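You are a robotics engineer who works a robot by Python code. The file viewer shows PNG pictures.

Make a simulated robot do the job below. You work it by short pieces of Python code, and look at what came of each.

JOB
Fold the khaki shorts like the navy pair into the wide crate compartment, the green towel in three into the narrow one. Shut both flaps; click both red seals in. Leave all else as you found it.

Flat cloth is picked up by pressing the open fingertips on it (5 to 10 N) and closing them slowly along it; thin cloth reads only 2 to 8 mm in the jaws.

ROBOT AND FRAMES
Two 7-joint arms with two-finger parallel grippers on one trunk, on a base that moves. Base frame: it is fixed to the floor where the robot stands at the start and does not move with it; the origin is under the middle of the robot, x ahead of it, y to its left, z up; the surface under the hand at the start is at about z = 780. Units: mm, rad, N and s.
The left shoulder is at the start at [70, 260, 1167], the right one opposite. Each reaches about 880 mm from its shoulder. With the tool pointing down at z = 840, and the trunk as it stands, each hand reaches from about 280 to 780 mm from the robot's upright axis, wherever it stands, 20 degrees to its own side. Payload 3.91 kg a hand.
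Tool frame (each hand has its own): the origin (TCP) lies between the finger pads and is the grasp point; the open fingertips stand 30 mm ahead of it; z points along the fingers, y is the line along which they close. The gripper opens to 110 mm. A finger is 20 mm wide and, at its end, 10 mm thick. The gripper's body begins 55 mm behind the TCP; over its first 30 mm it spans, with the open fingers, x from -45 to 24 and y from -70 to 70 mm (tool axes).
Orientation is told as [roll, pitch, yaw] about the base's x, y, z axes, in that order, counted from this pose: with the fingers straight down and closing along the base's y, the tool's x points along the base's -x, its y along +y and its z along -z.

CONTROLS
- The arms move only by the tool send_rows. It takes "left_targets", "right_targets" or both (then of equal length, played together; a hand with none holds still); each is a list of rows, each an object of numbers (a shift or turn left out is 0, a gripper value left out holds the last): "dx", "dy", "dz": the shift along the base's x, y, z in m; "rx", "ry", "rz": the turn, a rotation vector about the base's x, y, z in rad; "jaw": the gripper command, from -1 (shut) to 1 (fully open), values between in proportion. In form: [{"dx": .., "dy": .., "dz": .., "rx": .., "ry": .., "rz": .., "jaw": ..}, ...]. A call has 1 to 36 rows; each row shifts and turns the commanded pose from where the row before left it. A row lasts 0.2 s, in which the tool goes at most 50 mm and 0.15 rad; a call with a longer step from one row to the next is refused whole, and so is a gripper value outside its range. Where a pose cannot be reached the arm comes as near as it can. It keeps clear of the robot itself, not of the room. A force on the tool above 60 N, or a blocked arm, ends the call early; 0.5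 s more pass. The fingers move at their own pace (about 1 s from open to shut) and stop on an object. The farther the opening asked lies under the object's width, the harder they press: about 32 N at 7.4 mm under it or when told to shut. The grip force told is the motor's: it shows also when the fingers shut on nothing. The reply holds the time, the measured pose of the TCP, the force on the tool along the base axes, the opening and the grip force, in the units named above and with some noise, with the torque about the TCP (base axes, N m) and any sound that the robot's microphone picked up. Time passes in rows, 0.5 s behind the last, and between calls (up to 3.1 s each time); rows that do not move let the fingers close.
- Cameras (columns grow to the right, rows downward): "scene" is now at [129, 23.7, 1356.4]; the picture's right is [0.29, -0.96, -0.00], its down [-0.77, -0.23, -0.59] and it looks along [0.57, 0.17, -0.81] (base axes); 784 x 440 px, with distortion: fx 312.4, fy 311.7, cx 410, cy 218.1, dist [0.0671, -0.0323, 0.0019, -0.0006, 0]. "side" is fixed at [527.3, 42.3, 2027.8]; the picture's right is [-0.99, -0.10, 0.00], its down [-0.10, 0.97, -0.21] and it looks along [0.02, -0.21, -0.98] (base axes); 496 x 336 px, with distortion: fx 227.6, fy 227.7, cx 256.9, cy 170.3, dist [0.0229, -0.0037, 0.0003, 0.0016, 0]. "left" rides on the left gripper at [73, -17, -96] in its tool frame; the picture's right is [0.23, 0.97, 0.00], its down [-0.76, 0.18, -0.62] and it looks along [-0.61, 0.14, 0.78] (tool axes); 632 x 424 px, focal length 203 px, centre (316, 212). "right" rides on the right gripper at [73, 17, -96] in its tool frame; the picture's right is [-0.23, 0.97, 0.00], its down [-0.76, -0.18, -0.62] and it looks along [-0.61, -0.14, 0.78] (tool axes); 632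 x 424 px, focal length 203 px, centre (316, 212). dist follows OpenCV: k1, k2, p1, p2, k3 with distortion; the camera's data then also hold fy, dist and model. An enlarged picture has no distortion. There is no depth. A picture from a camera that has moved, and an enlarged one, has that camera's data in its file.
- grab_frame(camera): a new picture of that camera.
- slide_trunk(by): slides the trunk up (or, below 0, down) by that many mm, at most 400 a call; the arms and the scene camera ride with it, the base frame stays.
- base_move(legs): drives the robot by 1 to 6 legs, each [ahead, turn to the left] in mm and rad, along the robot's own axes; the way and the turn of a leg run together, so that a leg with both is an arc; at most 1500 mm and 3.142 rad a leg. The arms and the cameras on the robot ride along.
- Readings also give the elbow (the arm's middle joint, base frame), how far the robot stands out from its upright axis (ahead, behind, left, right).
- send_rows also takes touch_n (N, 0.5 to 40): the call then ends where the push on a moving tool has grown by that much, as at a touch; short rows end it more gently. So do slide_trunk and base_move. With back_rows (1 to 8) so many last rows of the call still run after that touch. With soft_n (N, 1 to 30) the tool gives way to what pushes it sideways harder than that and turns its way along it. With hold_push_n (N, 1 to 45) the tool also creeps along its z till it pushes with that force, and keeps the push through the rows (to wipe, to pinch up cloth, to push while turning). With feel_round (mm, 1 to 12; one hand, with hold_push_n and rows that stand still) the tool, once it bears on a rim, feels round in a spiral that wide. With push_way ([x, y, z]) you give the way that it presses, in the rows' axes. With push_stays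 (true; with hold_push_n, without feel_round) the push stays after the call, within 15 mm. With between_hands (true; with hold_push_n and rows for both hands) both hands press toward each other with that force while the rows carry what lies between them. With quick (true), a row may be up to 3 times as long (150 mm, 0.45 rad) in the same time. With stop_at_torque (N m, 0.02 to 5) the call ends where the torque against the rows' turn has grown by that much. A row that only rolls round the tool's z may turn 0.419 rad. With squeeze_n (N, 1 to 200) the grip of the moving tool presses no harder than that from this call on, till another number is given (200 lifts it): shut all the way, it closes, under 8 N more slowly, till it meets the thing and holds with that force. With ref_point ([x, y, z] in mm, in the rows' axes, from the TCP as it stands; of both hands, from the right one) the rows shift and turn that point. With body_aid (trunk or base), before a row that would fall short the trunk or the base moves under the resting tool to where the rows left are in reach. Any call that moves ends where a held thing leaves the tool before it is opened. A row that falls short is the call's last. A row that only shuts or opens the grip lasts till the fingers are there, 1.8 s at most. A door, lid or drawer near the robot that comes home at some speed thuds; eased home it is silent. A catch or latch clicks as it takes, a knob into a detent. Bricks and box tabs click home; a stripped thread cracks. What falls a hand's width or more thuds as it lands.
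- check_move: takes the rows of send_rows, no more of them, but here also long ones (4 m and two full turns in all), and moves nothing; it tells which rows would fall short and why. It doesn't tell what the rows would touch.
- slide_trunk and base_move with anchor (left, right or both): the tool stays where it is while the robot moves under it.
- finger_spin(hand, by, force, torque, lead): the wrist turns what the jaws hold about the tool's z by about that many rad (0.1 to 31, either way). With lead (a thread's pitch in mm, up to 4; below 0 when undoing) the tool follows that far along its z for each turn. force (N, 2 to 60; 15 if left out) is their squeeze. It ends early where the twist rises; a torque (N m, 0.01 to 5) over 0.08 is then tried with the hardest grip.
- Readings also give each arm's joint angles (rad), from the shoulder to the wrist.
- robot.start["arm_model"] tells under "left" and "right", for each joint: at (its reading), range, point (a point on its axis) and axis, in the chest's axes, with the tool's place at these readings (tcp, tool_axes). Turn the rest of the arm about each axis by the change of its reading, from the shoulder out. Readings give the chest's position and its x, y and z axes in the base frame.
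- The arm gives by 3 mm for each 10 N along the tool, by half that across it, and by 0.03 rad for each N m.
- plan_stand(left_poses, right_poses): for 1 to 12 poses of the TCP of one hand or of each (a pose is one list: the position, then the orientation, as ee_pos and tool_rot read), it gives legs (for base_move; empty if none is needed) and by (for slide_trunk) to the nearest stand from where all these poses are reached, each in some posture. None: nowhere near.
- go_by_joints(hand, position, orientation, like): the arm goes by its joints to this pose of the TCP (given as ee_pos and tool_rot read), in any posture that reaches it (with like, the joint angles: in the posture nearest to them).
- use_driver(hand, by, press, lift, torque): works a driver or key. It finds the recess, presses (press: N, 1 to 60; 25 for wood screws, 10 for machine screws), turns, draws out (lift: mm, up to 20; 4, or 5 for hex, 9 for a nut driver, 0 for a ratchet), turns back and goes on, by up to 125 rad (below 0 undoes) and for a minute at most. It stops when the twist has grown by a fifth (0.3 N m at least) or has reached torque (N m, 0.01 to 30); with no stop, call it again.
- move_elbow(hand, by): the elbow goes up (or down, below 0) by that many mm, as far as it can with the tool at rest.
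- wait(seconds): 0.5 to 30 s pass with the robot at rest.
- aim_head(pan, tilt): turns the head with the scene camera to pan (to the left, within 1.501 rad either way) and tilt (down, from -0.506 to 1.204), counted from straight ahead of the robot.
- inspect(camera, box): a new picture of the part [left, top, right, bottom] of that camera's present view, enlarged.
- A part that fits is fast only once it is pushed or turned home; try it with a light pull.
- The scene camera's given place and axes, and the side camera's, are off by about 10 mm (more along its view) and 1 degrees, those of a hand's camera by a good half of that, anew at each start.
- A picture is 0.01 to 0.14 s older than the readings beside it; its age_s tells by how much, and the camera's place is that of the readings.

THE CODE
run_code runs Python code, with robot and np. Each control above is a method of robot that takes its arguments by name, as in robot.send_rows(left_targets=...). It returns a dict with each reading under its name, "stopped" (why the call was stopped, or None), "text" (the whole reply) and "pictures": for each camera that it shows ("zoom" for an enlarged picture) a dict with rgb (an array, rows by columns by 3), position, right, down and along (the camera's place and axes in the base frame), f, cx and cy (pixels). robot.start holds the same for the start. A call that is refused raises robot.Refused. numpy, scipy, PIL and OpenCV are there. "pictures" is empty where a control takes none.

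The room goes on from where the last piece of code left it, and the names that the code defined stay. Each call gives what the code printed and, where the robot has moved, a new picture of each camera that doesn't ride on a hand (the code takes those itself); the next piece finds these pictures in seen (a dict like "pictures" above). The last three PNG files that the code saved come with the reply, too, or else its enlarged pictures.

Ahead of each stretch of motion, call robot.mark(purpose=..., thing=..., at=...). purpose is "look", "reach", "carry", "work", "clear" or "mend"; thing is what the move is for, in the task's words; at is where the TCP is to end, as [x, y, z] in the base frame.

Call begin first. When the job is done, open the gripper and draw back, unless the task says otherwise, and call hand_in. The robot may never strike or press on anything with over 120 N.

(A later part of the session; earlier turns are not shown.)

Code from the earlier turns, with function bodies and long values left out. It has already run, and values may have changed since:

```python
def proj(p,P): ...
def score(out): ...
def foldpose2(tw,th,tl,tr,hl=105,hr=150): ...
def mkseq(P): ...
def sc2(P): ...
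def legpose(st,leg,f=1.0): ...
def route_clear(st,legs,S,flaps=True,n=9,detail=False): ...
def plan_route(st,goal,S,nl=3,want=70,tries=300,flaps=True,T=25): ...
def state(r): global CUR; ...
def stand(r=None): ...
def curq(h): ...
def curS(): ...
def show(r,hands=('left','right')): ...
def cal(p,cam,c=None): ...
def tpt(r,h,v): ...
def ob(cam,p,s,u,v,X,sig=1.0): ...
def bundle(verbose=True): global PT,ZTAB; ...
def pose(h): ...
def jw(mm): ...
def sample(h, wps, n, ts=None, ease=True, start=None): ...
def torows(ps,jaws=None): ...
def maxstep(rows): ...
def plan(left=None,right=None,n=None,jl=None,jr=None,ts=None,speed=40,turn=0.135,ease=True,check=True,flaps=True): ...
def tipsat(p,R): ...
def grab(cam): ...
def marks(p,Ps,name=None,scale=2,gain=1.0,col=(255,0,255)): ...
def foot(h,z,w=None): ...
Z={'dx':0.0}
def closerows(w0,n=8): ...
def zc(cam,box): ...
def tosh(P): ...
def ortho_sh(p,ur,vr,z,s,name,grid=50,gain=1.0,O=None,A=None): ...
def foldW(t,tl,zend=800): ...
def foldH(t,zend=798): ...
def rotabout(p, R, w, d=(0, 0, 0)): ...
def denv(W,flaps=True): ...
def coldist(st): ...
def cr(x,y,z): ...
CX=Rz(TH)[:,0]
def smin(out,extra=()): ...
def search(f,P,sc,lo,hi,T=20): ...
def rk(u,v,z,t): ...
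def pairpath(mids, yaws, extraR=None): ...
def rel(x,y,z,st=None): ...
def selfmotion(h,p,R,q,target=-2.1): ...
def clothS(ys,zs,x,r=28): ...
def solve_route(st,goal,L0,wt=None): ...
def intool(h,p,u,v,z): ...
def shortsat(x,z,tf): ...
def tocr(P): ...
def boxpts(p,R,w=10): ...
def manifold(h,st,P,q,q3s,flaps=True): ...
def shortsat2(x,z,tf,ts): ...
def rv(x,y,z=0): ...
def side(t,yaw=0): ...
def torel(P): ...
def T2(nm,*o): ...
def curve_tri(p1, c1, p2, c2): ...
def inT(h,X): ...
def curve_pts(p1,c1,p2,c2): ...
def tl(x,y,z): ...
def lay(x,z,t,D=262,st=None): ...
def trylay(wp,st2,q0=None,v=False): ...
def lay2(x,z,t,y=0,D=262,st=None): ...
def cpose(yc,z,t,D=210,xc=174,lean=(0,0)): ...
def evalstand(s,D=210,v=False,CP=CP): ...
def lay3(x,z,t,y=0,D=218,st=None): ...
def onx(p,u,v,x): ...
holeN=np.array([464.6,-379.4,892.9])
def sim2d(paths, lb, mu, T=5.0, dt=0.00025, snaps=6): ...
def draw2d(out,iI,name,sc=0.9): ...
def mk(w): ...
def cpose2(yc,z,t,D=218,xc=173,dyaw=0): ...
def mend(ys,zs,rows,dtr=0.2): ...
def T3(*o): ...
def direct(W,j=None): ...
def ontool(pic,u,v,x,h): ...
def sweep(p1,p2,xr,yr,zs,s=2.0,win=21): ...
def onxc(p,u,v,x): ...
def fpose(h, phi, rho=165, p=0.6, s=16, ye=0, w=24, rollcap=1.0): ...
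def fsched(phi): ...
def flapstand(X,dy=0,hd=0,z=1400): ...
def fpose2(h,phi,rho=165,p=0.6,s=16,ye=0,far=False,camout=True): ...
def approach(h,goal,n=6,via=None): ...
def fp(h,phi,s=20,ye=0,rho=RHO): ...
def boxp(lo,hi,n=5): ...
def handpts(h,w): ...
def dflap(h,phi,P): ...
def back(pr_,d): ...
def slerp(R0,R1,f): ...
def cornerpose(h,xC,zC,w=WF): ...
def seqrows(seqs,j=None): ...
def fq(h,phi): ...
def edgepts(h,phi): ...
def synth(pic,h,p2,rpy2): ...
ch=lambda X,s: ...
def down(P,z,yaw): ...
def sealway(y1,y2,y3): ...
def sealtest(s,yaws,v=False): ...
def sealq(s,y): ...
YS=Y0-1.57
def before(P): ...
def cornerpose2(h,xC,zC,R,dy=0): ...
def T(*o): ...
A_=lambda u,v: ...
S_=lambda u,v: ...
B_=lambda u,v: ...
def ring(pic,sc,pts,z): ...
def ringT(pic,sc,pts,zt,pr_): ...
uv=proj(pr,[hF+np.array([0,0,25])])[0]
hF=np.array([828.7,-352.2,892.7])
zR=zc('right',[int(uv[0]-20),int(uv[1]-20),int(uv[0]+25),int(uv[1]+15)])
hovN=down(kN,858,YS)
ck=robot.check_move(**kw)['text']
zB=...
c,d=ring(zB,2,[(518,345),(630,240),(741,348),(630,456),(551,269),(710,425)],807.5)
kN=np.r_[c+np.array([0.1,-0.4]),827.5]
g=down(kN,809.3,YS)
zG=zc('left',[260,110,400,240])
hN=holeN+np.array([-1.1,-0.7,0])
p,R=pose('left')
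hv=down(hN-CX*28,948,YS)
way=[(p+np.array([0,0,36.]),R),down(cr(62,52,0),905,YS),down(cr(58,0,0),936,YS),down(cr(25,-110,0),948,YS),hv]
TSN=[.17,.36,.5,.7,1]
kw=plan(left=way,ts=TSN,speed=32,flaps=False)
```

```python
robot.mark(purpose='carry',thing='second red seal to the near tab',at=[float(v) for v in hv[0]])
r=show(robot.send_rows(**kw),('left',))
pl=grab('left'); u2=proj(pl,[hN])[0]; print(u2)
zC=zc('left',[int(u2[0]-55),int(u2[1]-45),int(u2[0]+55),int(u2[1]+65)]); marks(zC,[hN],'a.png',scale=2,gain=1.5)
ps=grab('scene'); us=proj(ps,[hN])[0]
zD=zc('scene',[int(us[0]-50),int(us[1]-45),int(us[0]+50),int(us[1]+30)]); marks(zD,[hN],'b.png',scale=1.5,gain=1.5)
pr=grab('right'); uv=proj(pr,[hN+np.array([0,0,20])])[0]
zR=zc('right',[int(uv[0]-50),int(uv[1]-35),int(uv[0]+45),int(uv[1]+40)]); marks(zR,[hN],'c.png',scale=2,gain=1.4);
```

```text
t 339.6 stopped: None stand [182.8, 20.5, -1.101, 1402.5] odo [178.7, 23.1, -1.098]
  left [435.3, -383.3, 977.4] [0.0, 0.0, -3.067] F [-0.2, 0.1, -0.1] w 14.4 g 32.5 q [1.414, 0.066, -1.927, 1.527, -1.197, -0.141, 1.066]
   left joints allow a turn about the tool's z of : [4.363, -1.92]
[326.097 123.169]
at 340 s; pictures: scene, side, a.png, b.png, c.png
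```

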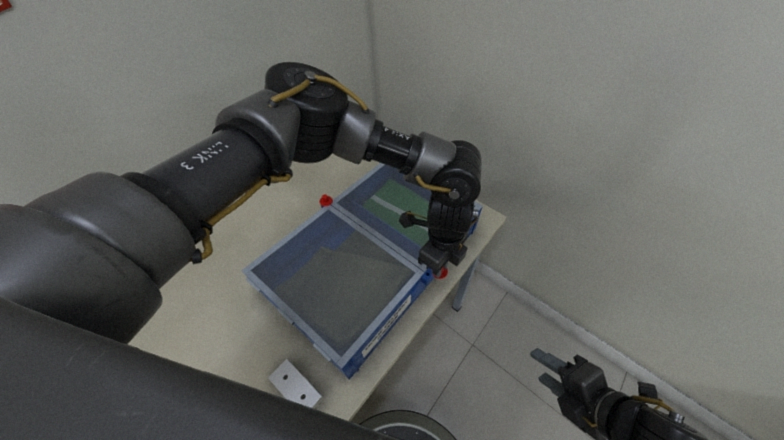

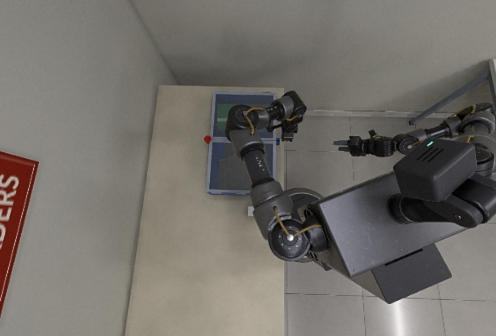

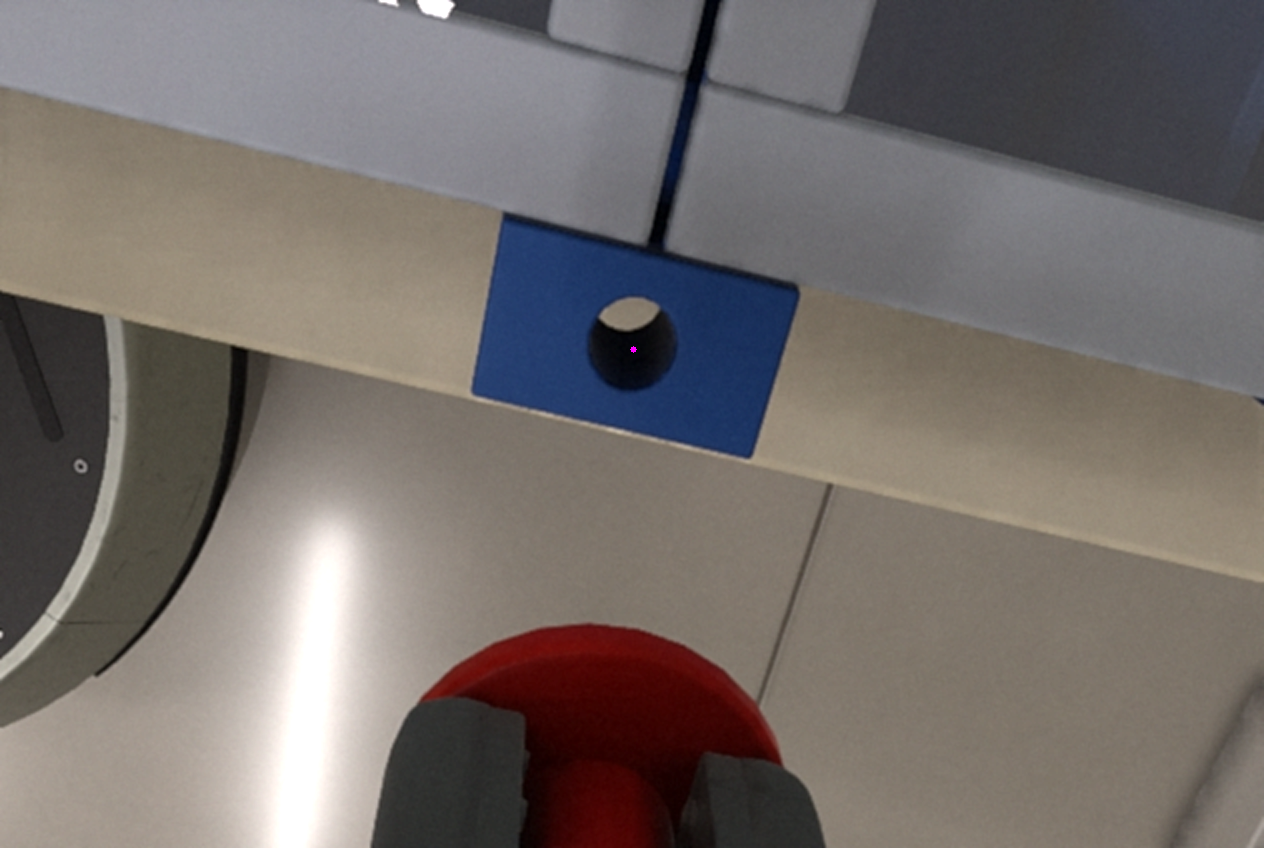

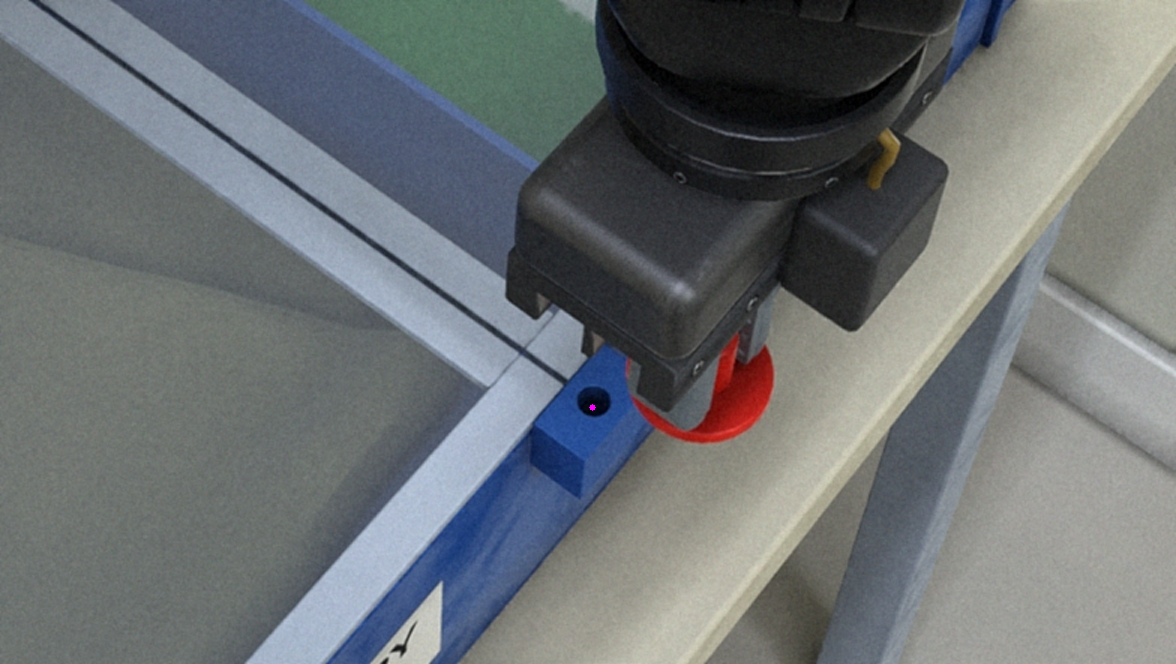

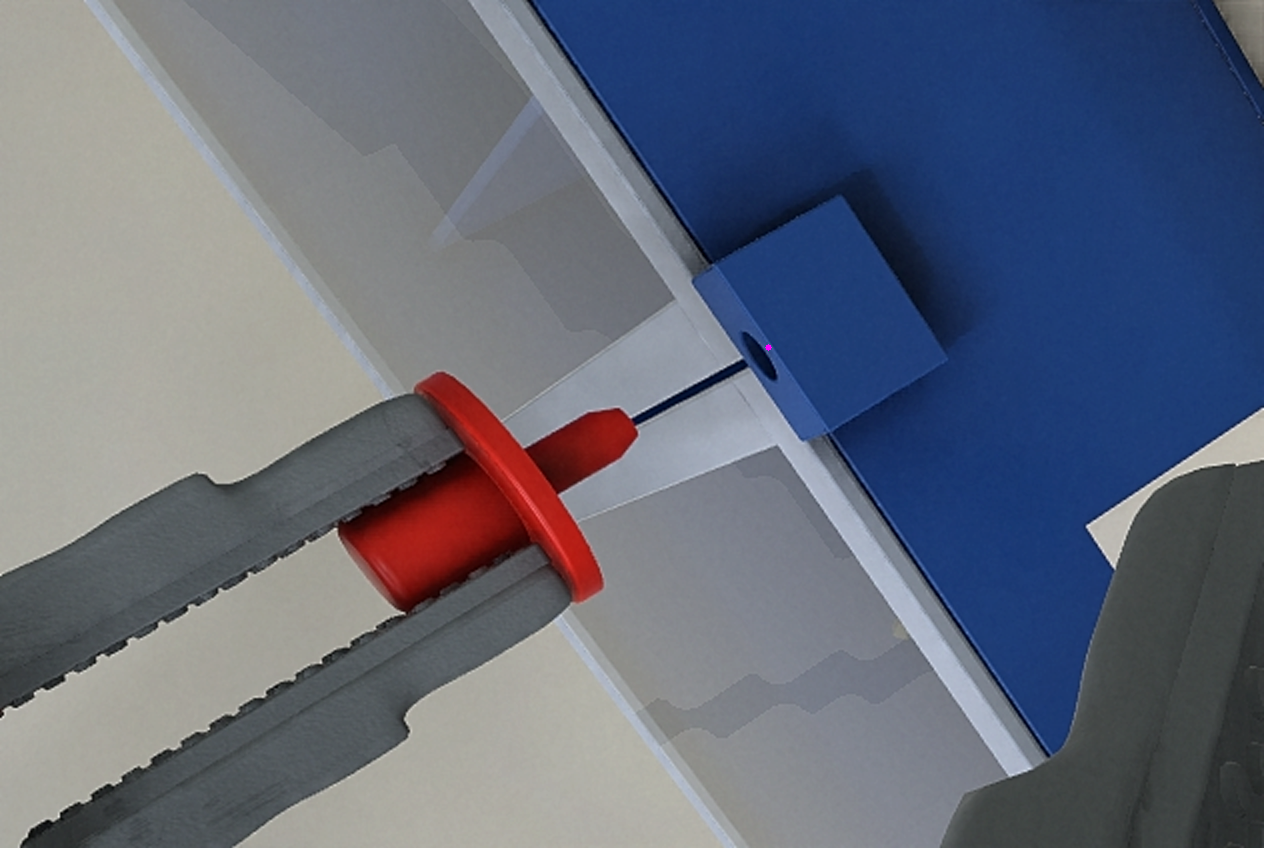

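```python
c,d=ring(zC,2,[(587,343),(634,297),(677,344),(630,390)],892.7); print(c,d)
tgt=np.r_[c,892.7]+0.7*CX
robot.mark(purpose='carry',thing='second red seal into the near tab',at=[float(v) for v in down(tgt,899,YS)[0]])
r=show(robot.send_rows(**plan(left=[down(tgt-CX*5,937,YS),down(tgt,924,YS)],ts=[.55,1],n=6,check=False)),('left',))
err=np.array(r['left_ee_pos'][:2])-tgt[:2]; print(err)
marks(zc('right',[int(uv[0]-35),int(uv[1]-30),int(uv[0]+45),int(uv[1]+25)]),[],'a.png',scale=1.5,gain=1.4)
robot.mark(purpose='work',thing='second red seal: click it in',at=[float(v) for v in down(tgt,899,YS)[0]])
rows=[{'dz':-0.004} for i in range(7)]; rows[0].update(dx=float(-err[0]/1000),dy=float(-err[1]/1000))
r=show(robot.send_rows(left_targets=rows,touch_n=8),('left',))
marks(zc('right',[int(uv[0]-35),int(uv[1]-30),int(uv[0]+45),int(uv[1]+25)]),[],'b.png',scale=1.5,gain=1.4);
```

```text
[ 463.822 -379.844] 9.459874646089448
t 341.2 stopped: None stand [182.7, 20.4, -1.101, 1402.0] odo [178.7, 23.1, -1.098]
  left [464.6, -379.3, 954.4] [0.002, 0.0, -3.067] F [-0.3, 0.5, 0.1] w 14.4 g 32.0 q [1.391, 0.119, -1.972, 1.501, -1.136, -0.15, 0.991]
   left joints allow a turn about the tool's z of : [4.189, -2.094]
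[0.08  0.491]
t 343.2 stopped: stopped in row 7 (left hand): the force on the tool changed by as much as was asked; the commanded pose now lies on the row's line, as far along as the tool got stand [182.8, 20.4, -1.101, 1402.0] odo [178.7, 23.1, -1.098]
  left [464.8, -380.0, 930.5] [0.0, -0.002, -3.067] F [0.2, 0.3, 0.9] w 14.4 g 32.2 q [1.346, 0.106, -1.99, 1.438, -1.103, -0.164, 0.946]
   left joints allow a turn about the tool's z of : [4.189, -2.269]
   stopped in row 7 (left hand) : the force on the tool changed by as much as was asked; the commanded pose now lies on the row's line, as far along as the tool got
at 343 s; pictures: scene, side, a.png, b.png
```

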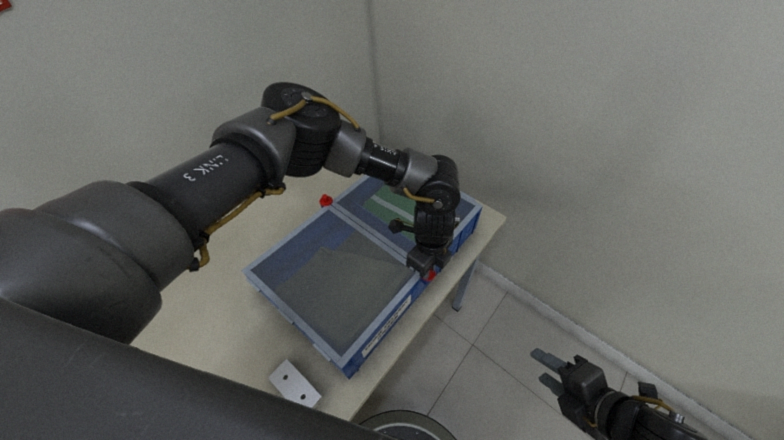

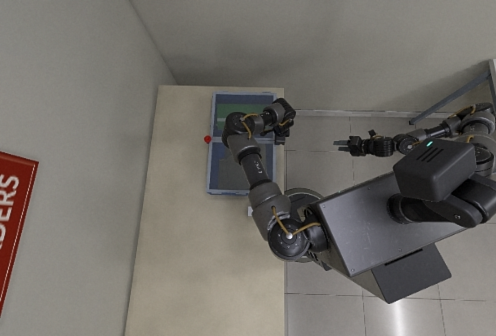

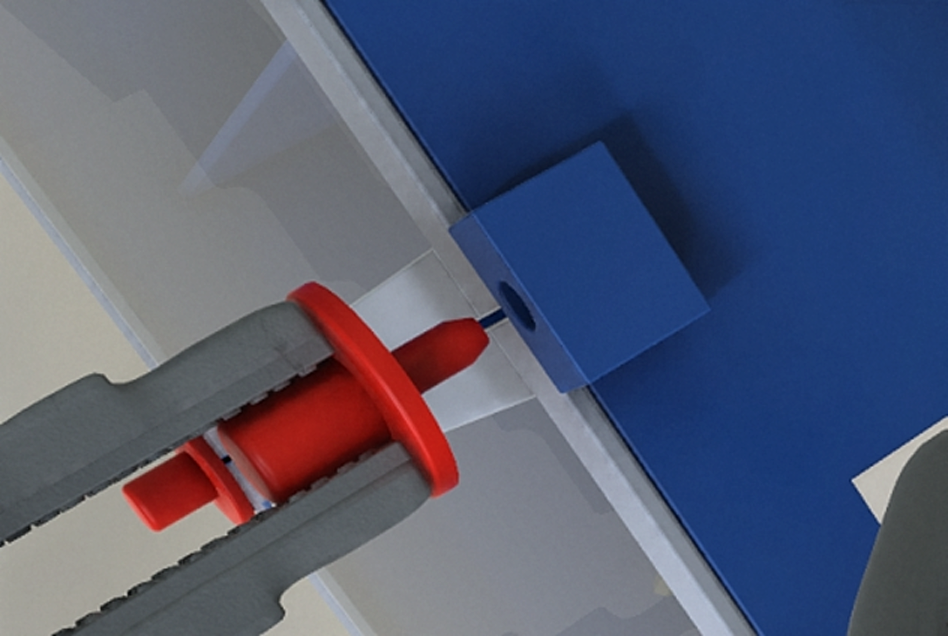

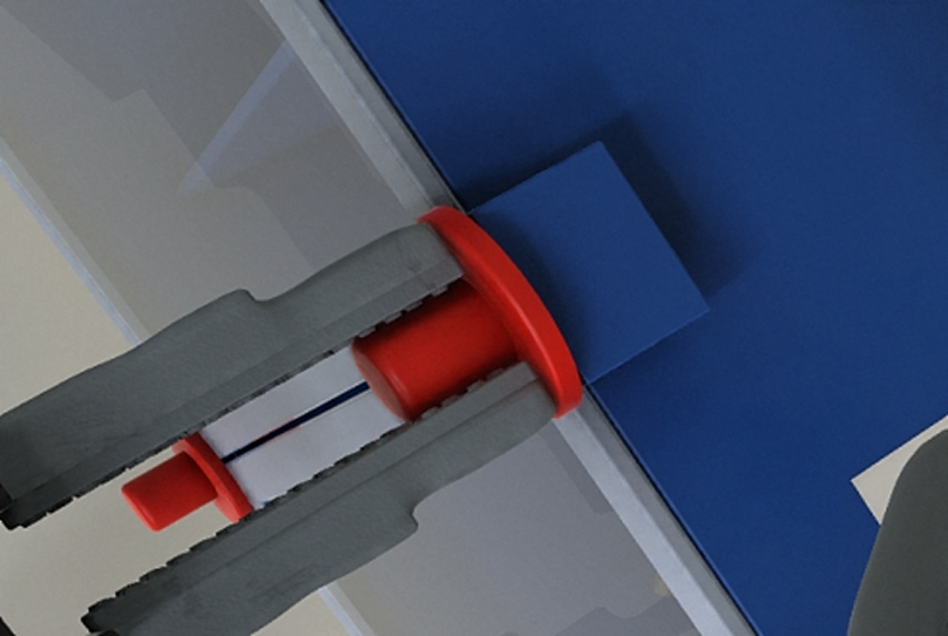

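```python
r=show(robot.send_rows(left_targets=[dict(Z) for i in range(6)],hold_push_n=30),('left',))
snapped='heard' in r; f0=r['left_force'][2]
if snapped:
    robot.mark(purpose='work',thing='second red seal: light pull to check',at=[float(v) for v in r['left_ee_pos']])
    r=show(robot.send_rows(left_targets=[{'dz':0.005},{'dz':0.005},{'dz':0.003},dict(Z),dict(Z)]),('left',))
    fz=r['left_force'][2]; k=max((f0-fz)/13,2.0); print('k',k)
    if fz>-3.5:
        d=min((fz+5)/k,5)
        r=show(robot.send_rows(left_targets=[{'dz':d/1000},dict(Z),dict(Z)]),('left',))
marks(zc('right',[int(uv[0]-35),int(uv[1]-30),int(uv[0]+45),int(uv[1]+25)]),[],'b.png',scale=1.5,gain=1.4);
```

```text
t 344.6 stopped: None stand [181.3, 23.8, -1.101, 1402.1] odo [178.7, 23.2, -1.098]
  left [464.5, -379.7, 929.3] [0.002, 0.0, -3.067] F [2.3, 3.8, 29.8] w 14.4 g 32.5 q [1.34, 0.103, -1.99, 1.421, -1.1, -0.162, 0.934]
   left_mean force : [1.68, 2.84, 22.99]
   right_mean force : [-0.58, 0.47, 0.43]
   left joints allow a turn about the tool's z of : [4.189, -2.269]
   heard : snap
t 345.7 stopped: None stand [182.9, 20.5, -1.101, 1401.9] odo [178.7, 23.1, -1.098]
  left [464.6, -379.7, 929.3] [0.0, 0.0, -3.067] F [-0.2, 0.3, -3.4] w 14.4 g 31.8 q [1.34, 0.106, -1.986, 1.436, -1.107, -0.169, 0.942]
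   left_mean force : [-0.22, 0.75, -2.88]
   right_mean force : [-0.24, 0.63, 0.56]
   left joints allow a turn about the tool's z of : [4.189, -2.269]
k 2.553846153846154
t 346.4 stopped: None stand [183.1, 20.0, -1.101, 1402.0] odo [178.7, 23.1, -1.098]
  left [464.6, -379.8, 929.3] [0.0, -0.002, -3.067] F [-0.7, 1.0, -6.3] w 14.4 g 31.9 q [1.342, 0.106, -1.984, 1.436, -1.107, -0.169, 0.942]
   left_mean force : [-0.49, 0.88, -6.04]
   right_mean force : [-0.18, 0.57, 0.58]
   left joints allow a turn about the tool's z of : [4.189, -2.269]
at 346 s; pictures: scene, side, b.png
```

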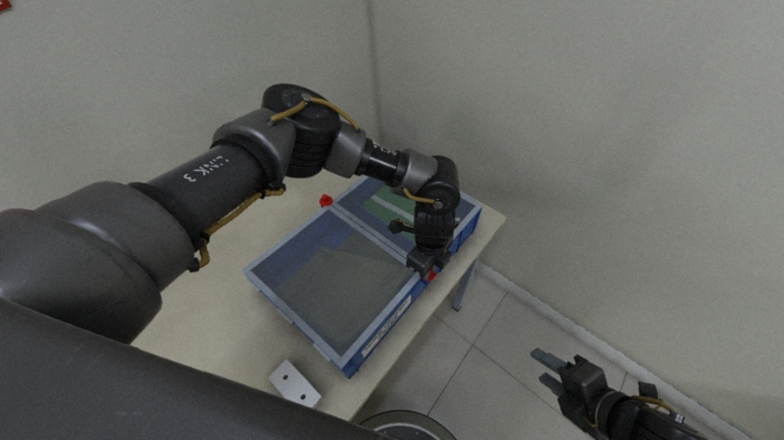

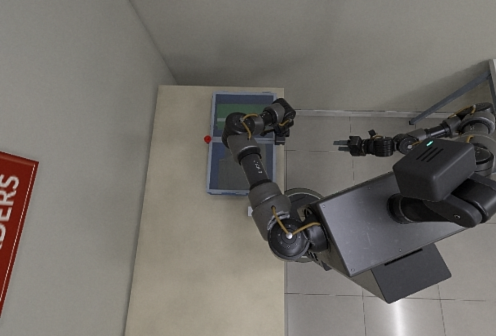

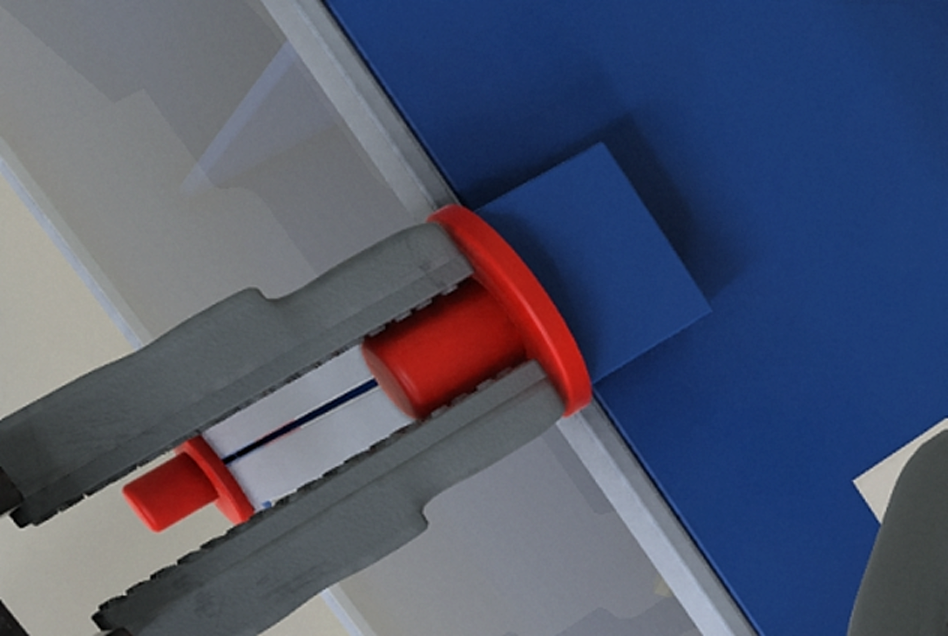

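```python
p,R=pose('left'); endp=down(cr(-60,-190,0),1050,YS)
kw=plan(left=[(p+np.array([0,0,45.]),R),endp],ts=[.35,1],speed=32,flaps=False,jl=jw(60))
kw['left_targets']=[{'jaw':jw(36)}]+kw['left_targets']
ck=robot.check_move(**kw)['text']; print(ck)
if ck.startswith('every'):
    robot.mark(purpose='clear',thing='second red seal',at=[float(v) for v in endp[0]])
    r=show(robot.send_rows(**kw))
    marks(zc('side',[185,75,305,225]),[],'a.png',scale=2.5,gain=1.3)
    marks(zc('right',[130,90,330,270]),[],'b.png',scale=2,gain=1.4)
    marks(grab('scene'),[],'c.png',scale=2)
```

```text
rows 10 step [29.14, 0.0]  | left err0 jm0.40 self50 crate 19 pair 219
  check: every row is in reach
every row is in reach
t 349.7 stopped: None stand [182.7, 20.5, -1.101, 1404.1] odo [178.7, 23.1, -1.098]
  left [407.9, -295.5, 1081.6] [0.002, 0.0, -3.067] F [-0.3, 0.5, -0.2] w 60.3 g 0.1 q [1.662, 0.096, -1.915, 2.082, -1.232, -0.084, 1.562]
  right [153.6, -362.4, 952.5] [-0.766, -0.003, 1.272] F [-0.5, 0.6, 0.7] w 44.4 g 0.1 q [0.634, 1.033, -1.822, 2.25, 0.272, -0.675, -0.785]
   left joints allow a turn about the tool's z of : [4.538, -1.396]
at 350 s; pictures: scene, side, a.png, b.png, c.png
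```

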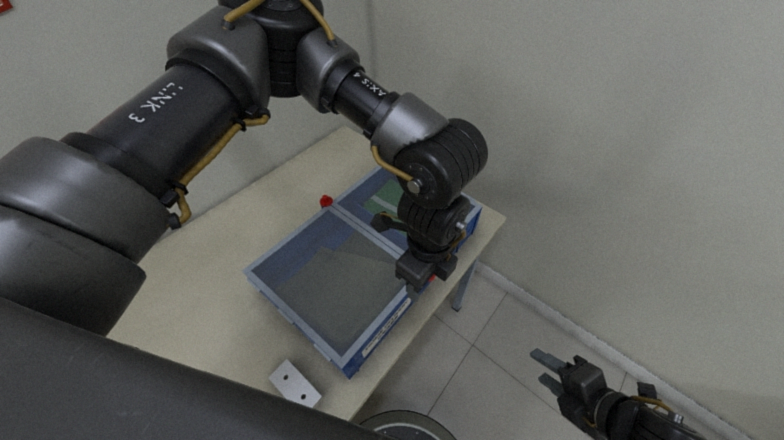

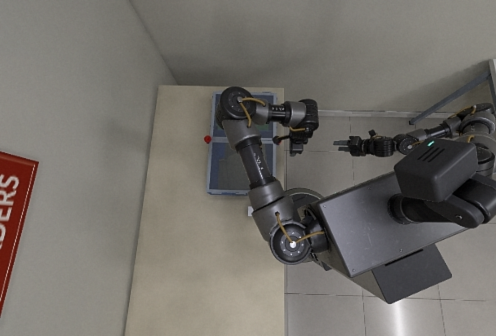

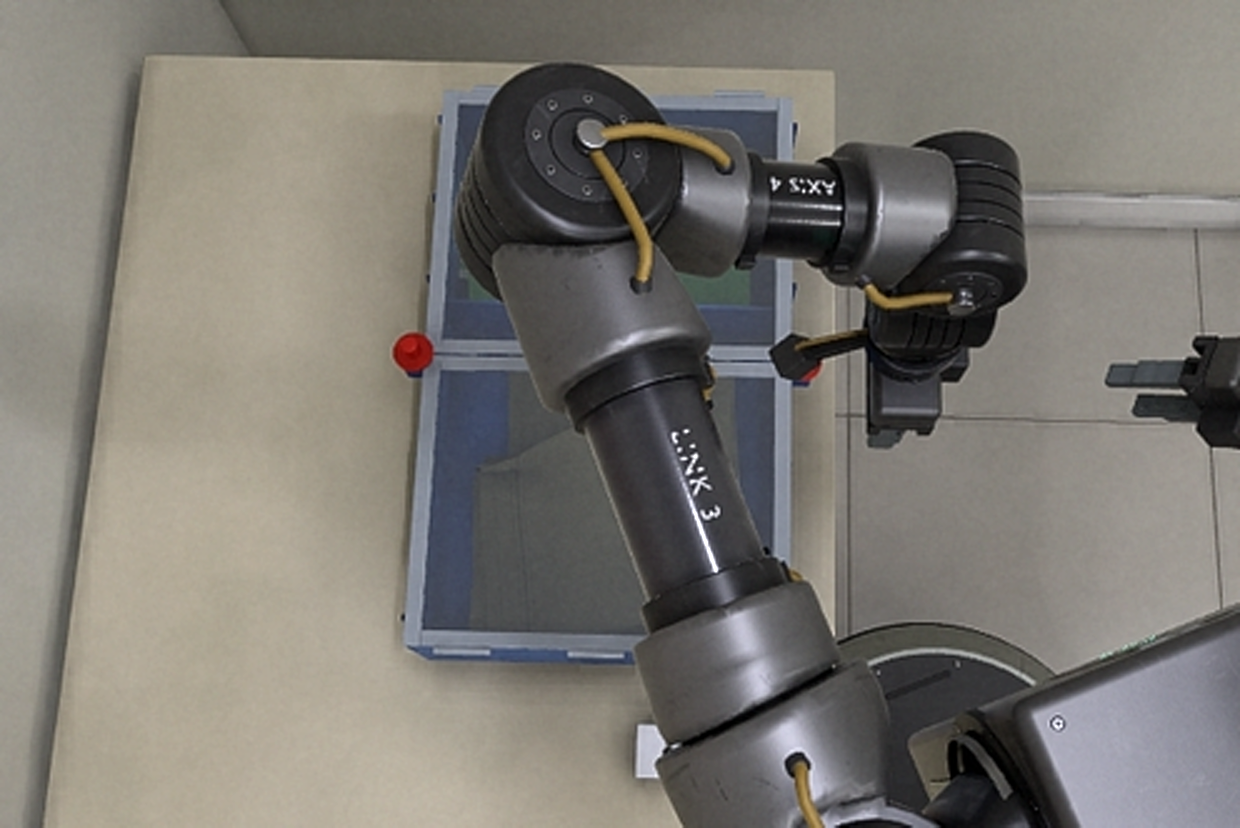

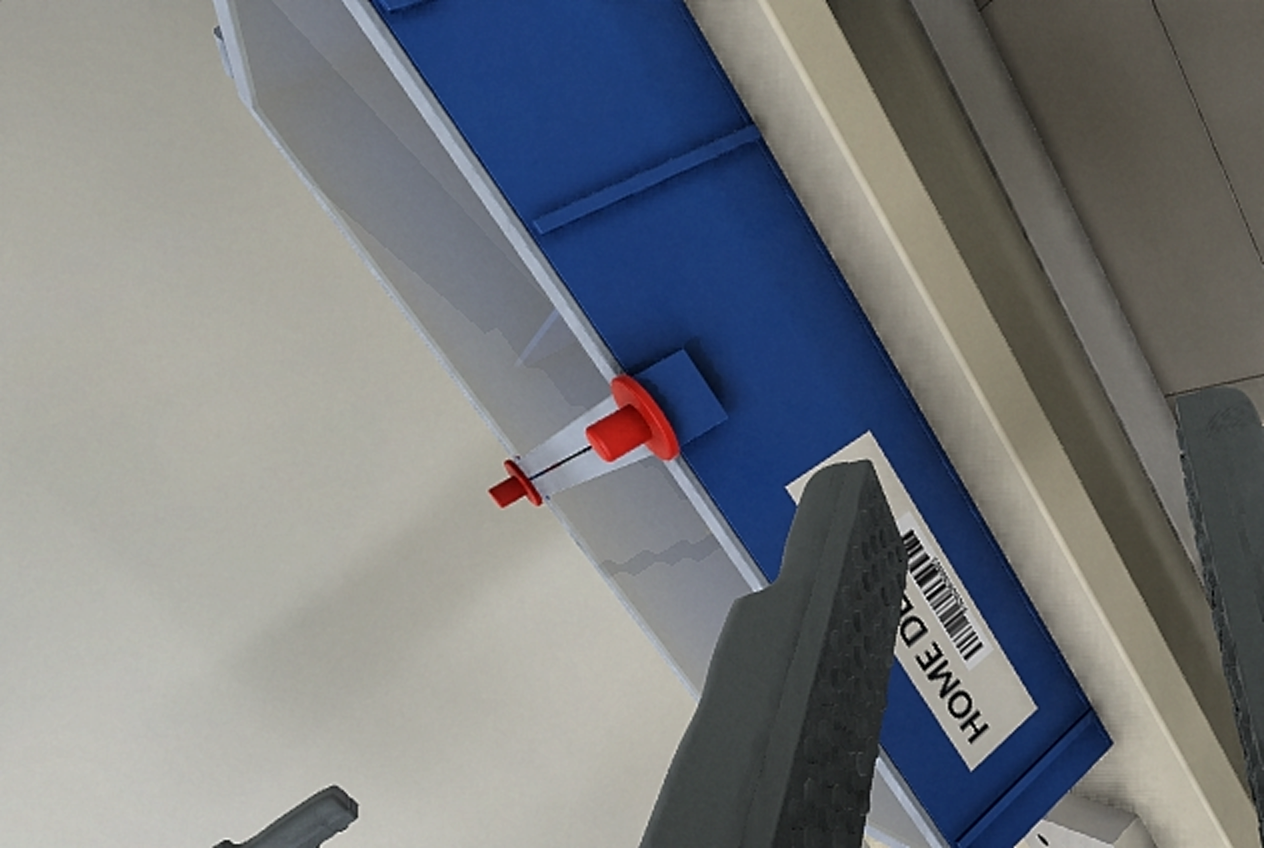

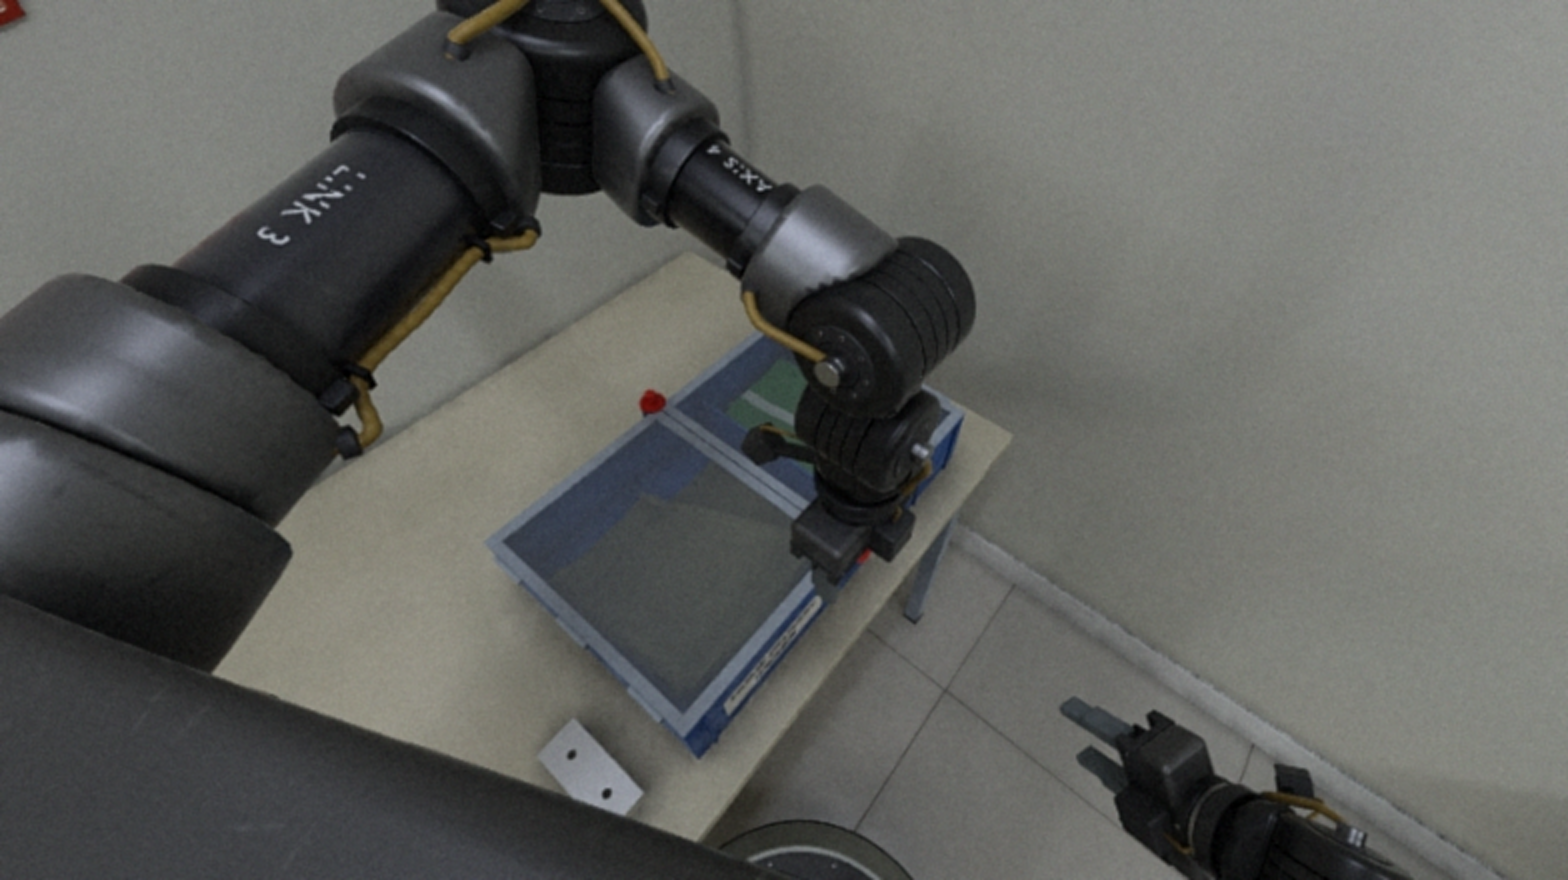

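Request:
hand_in()

```text
Handed in.
```

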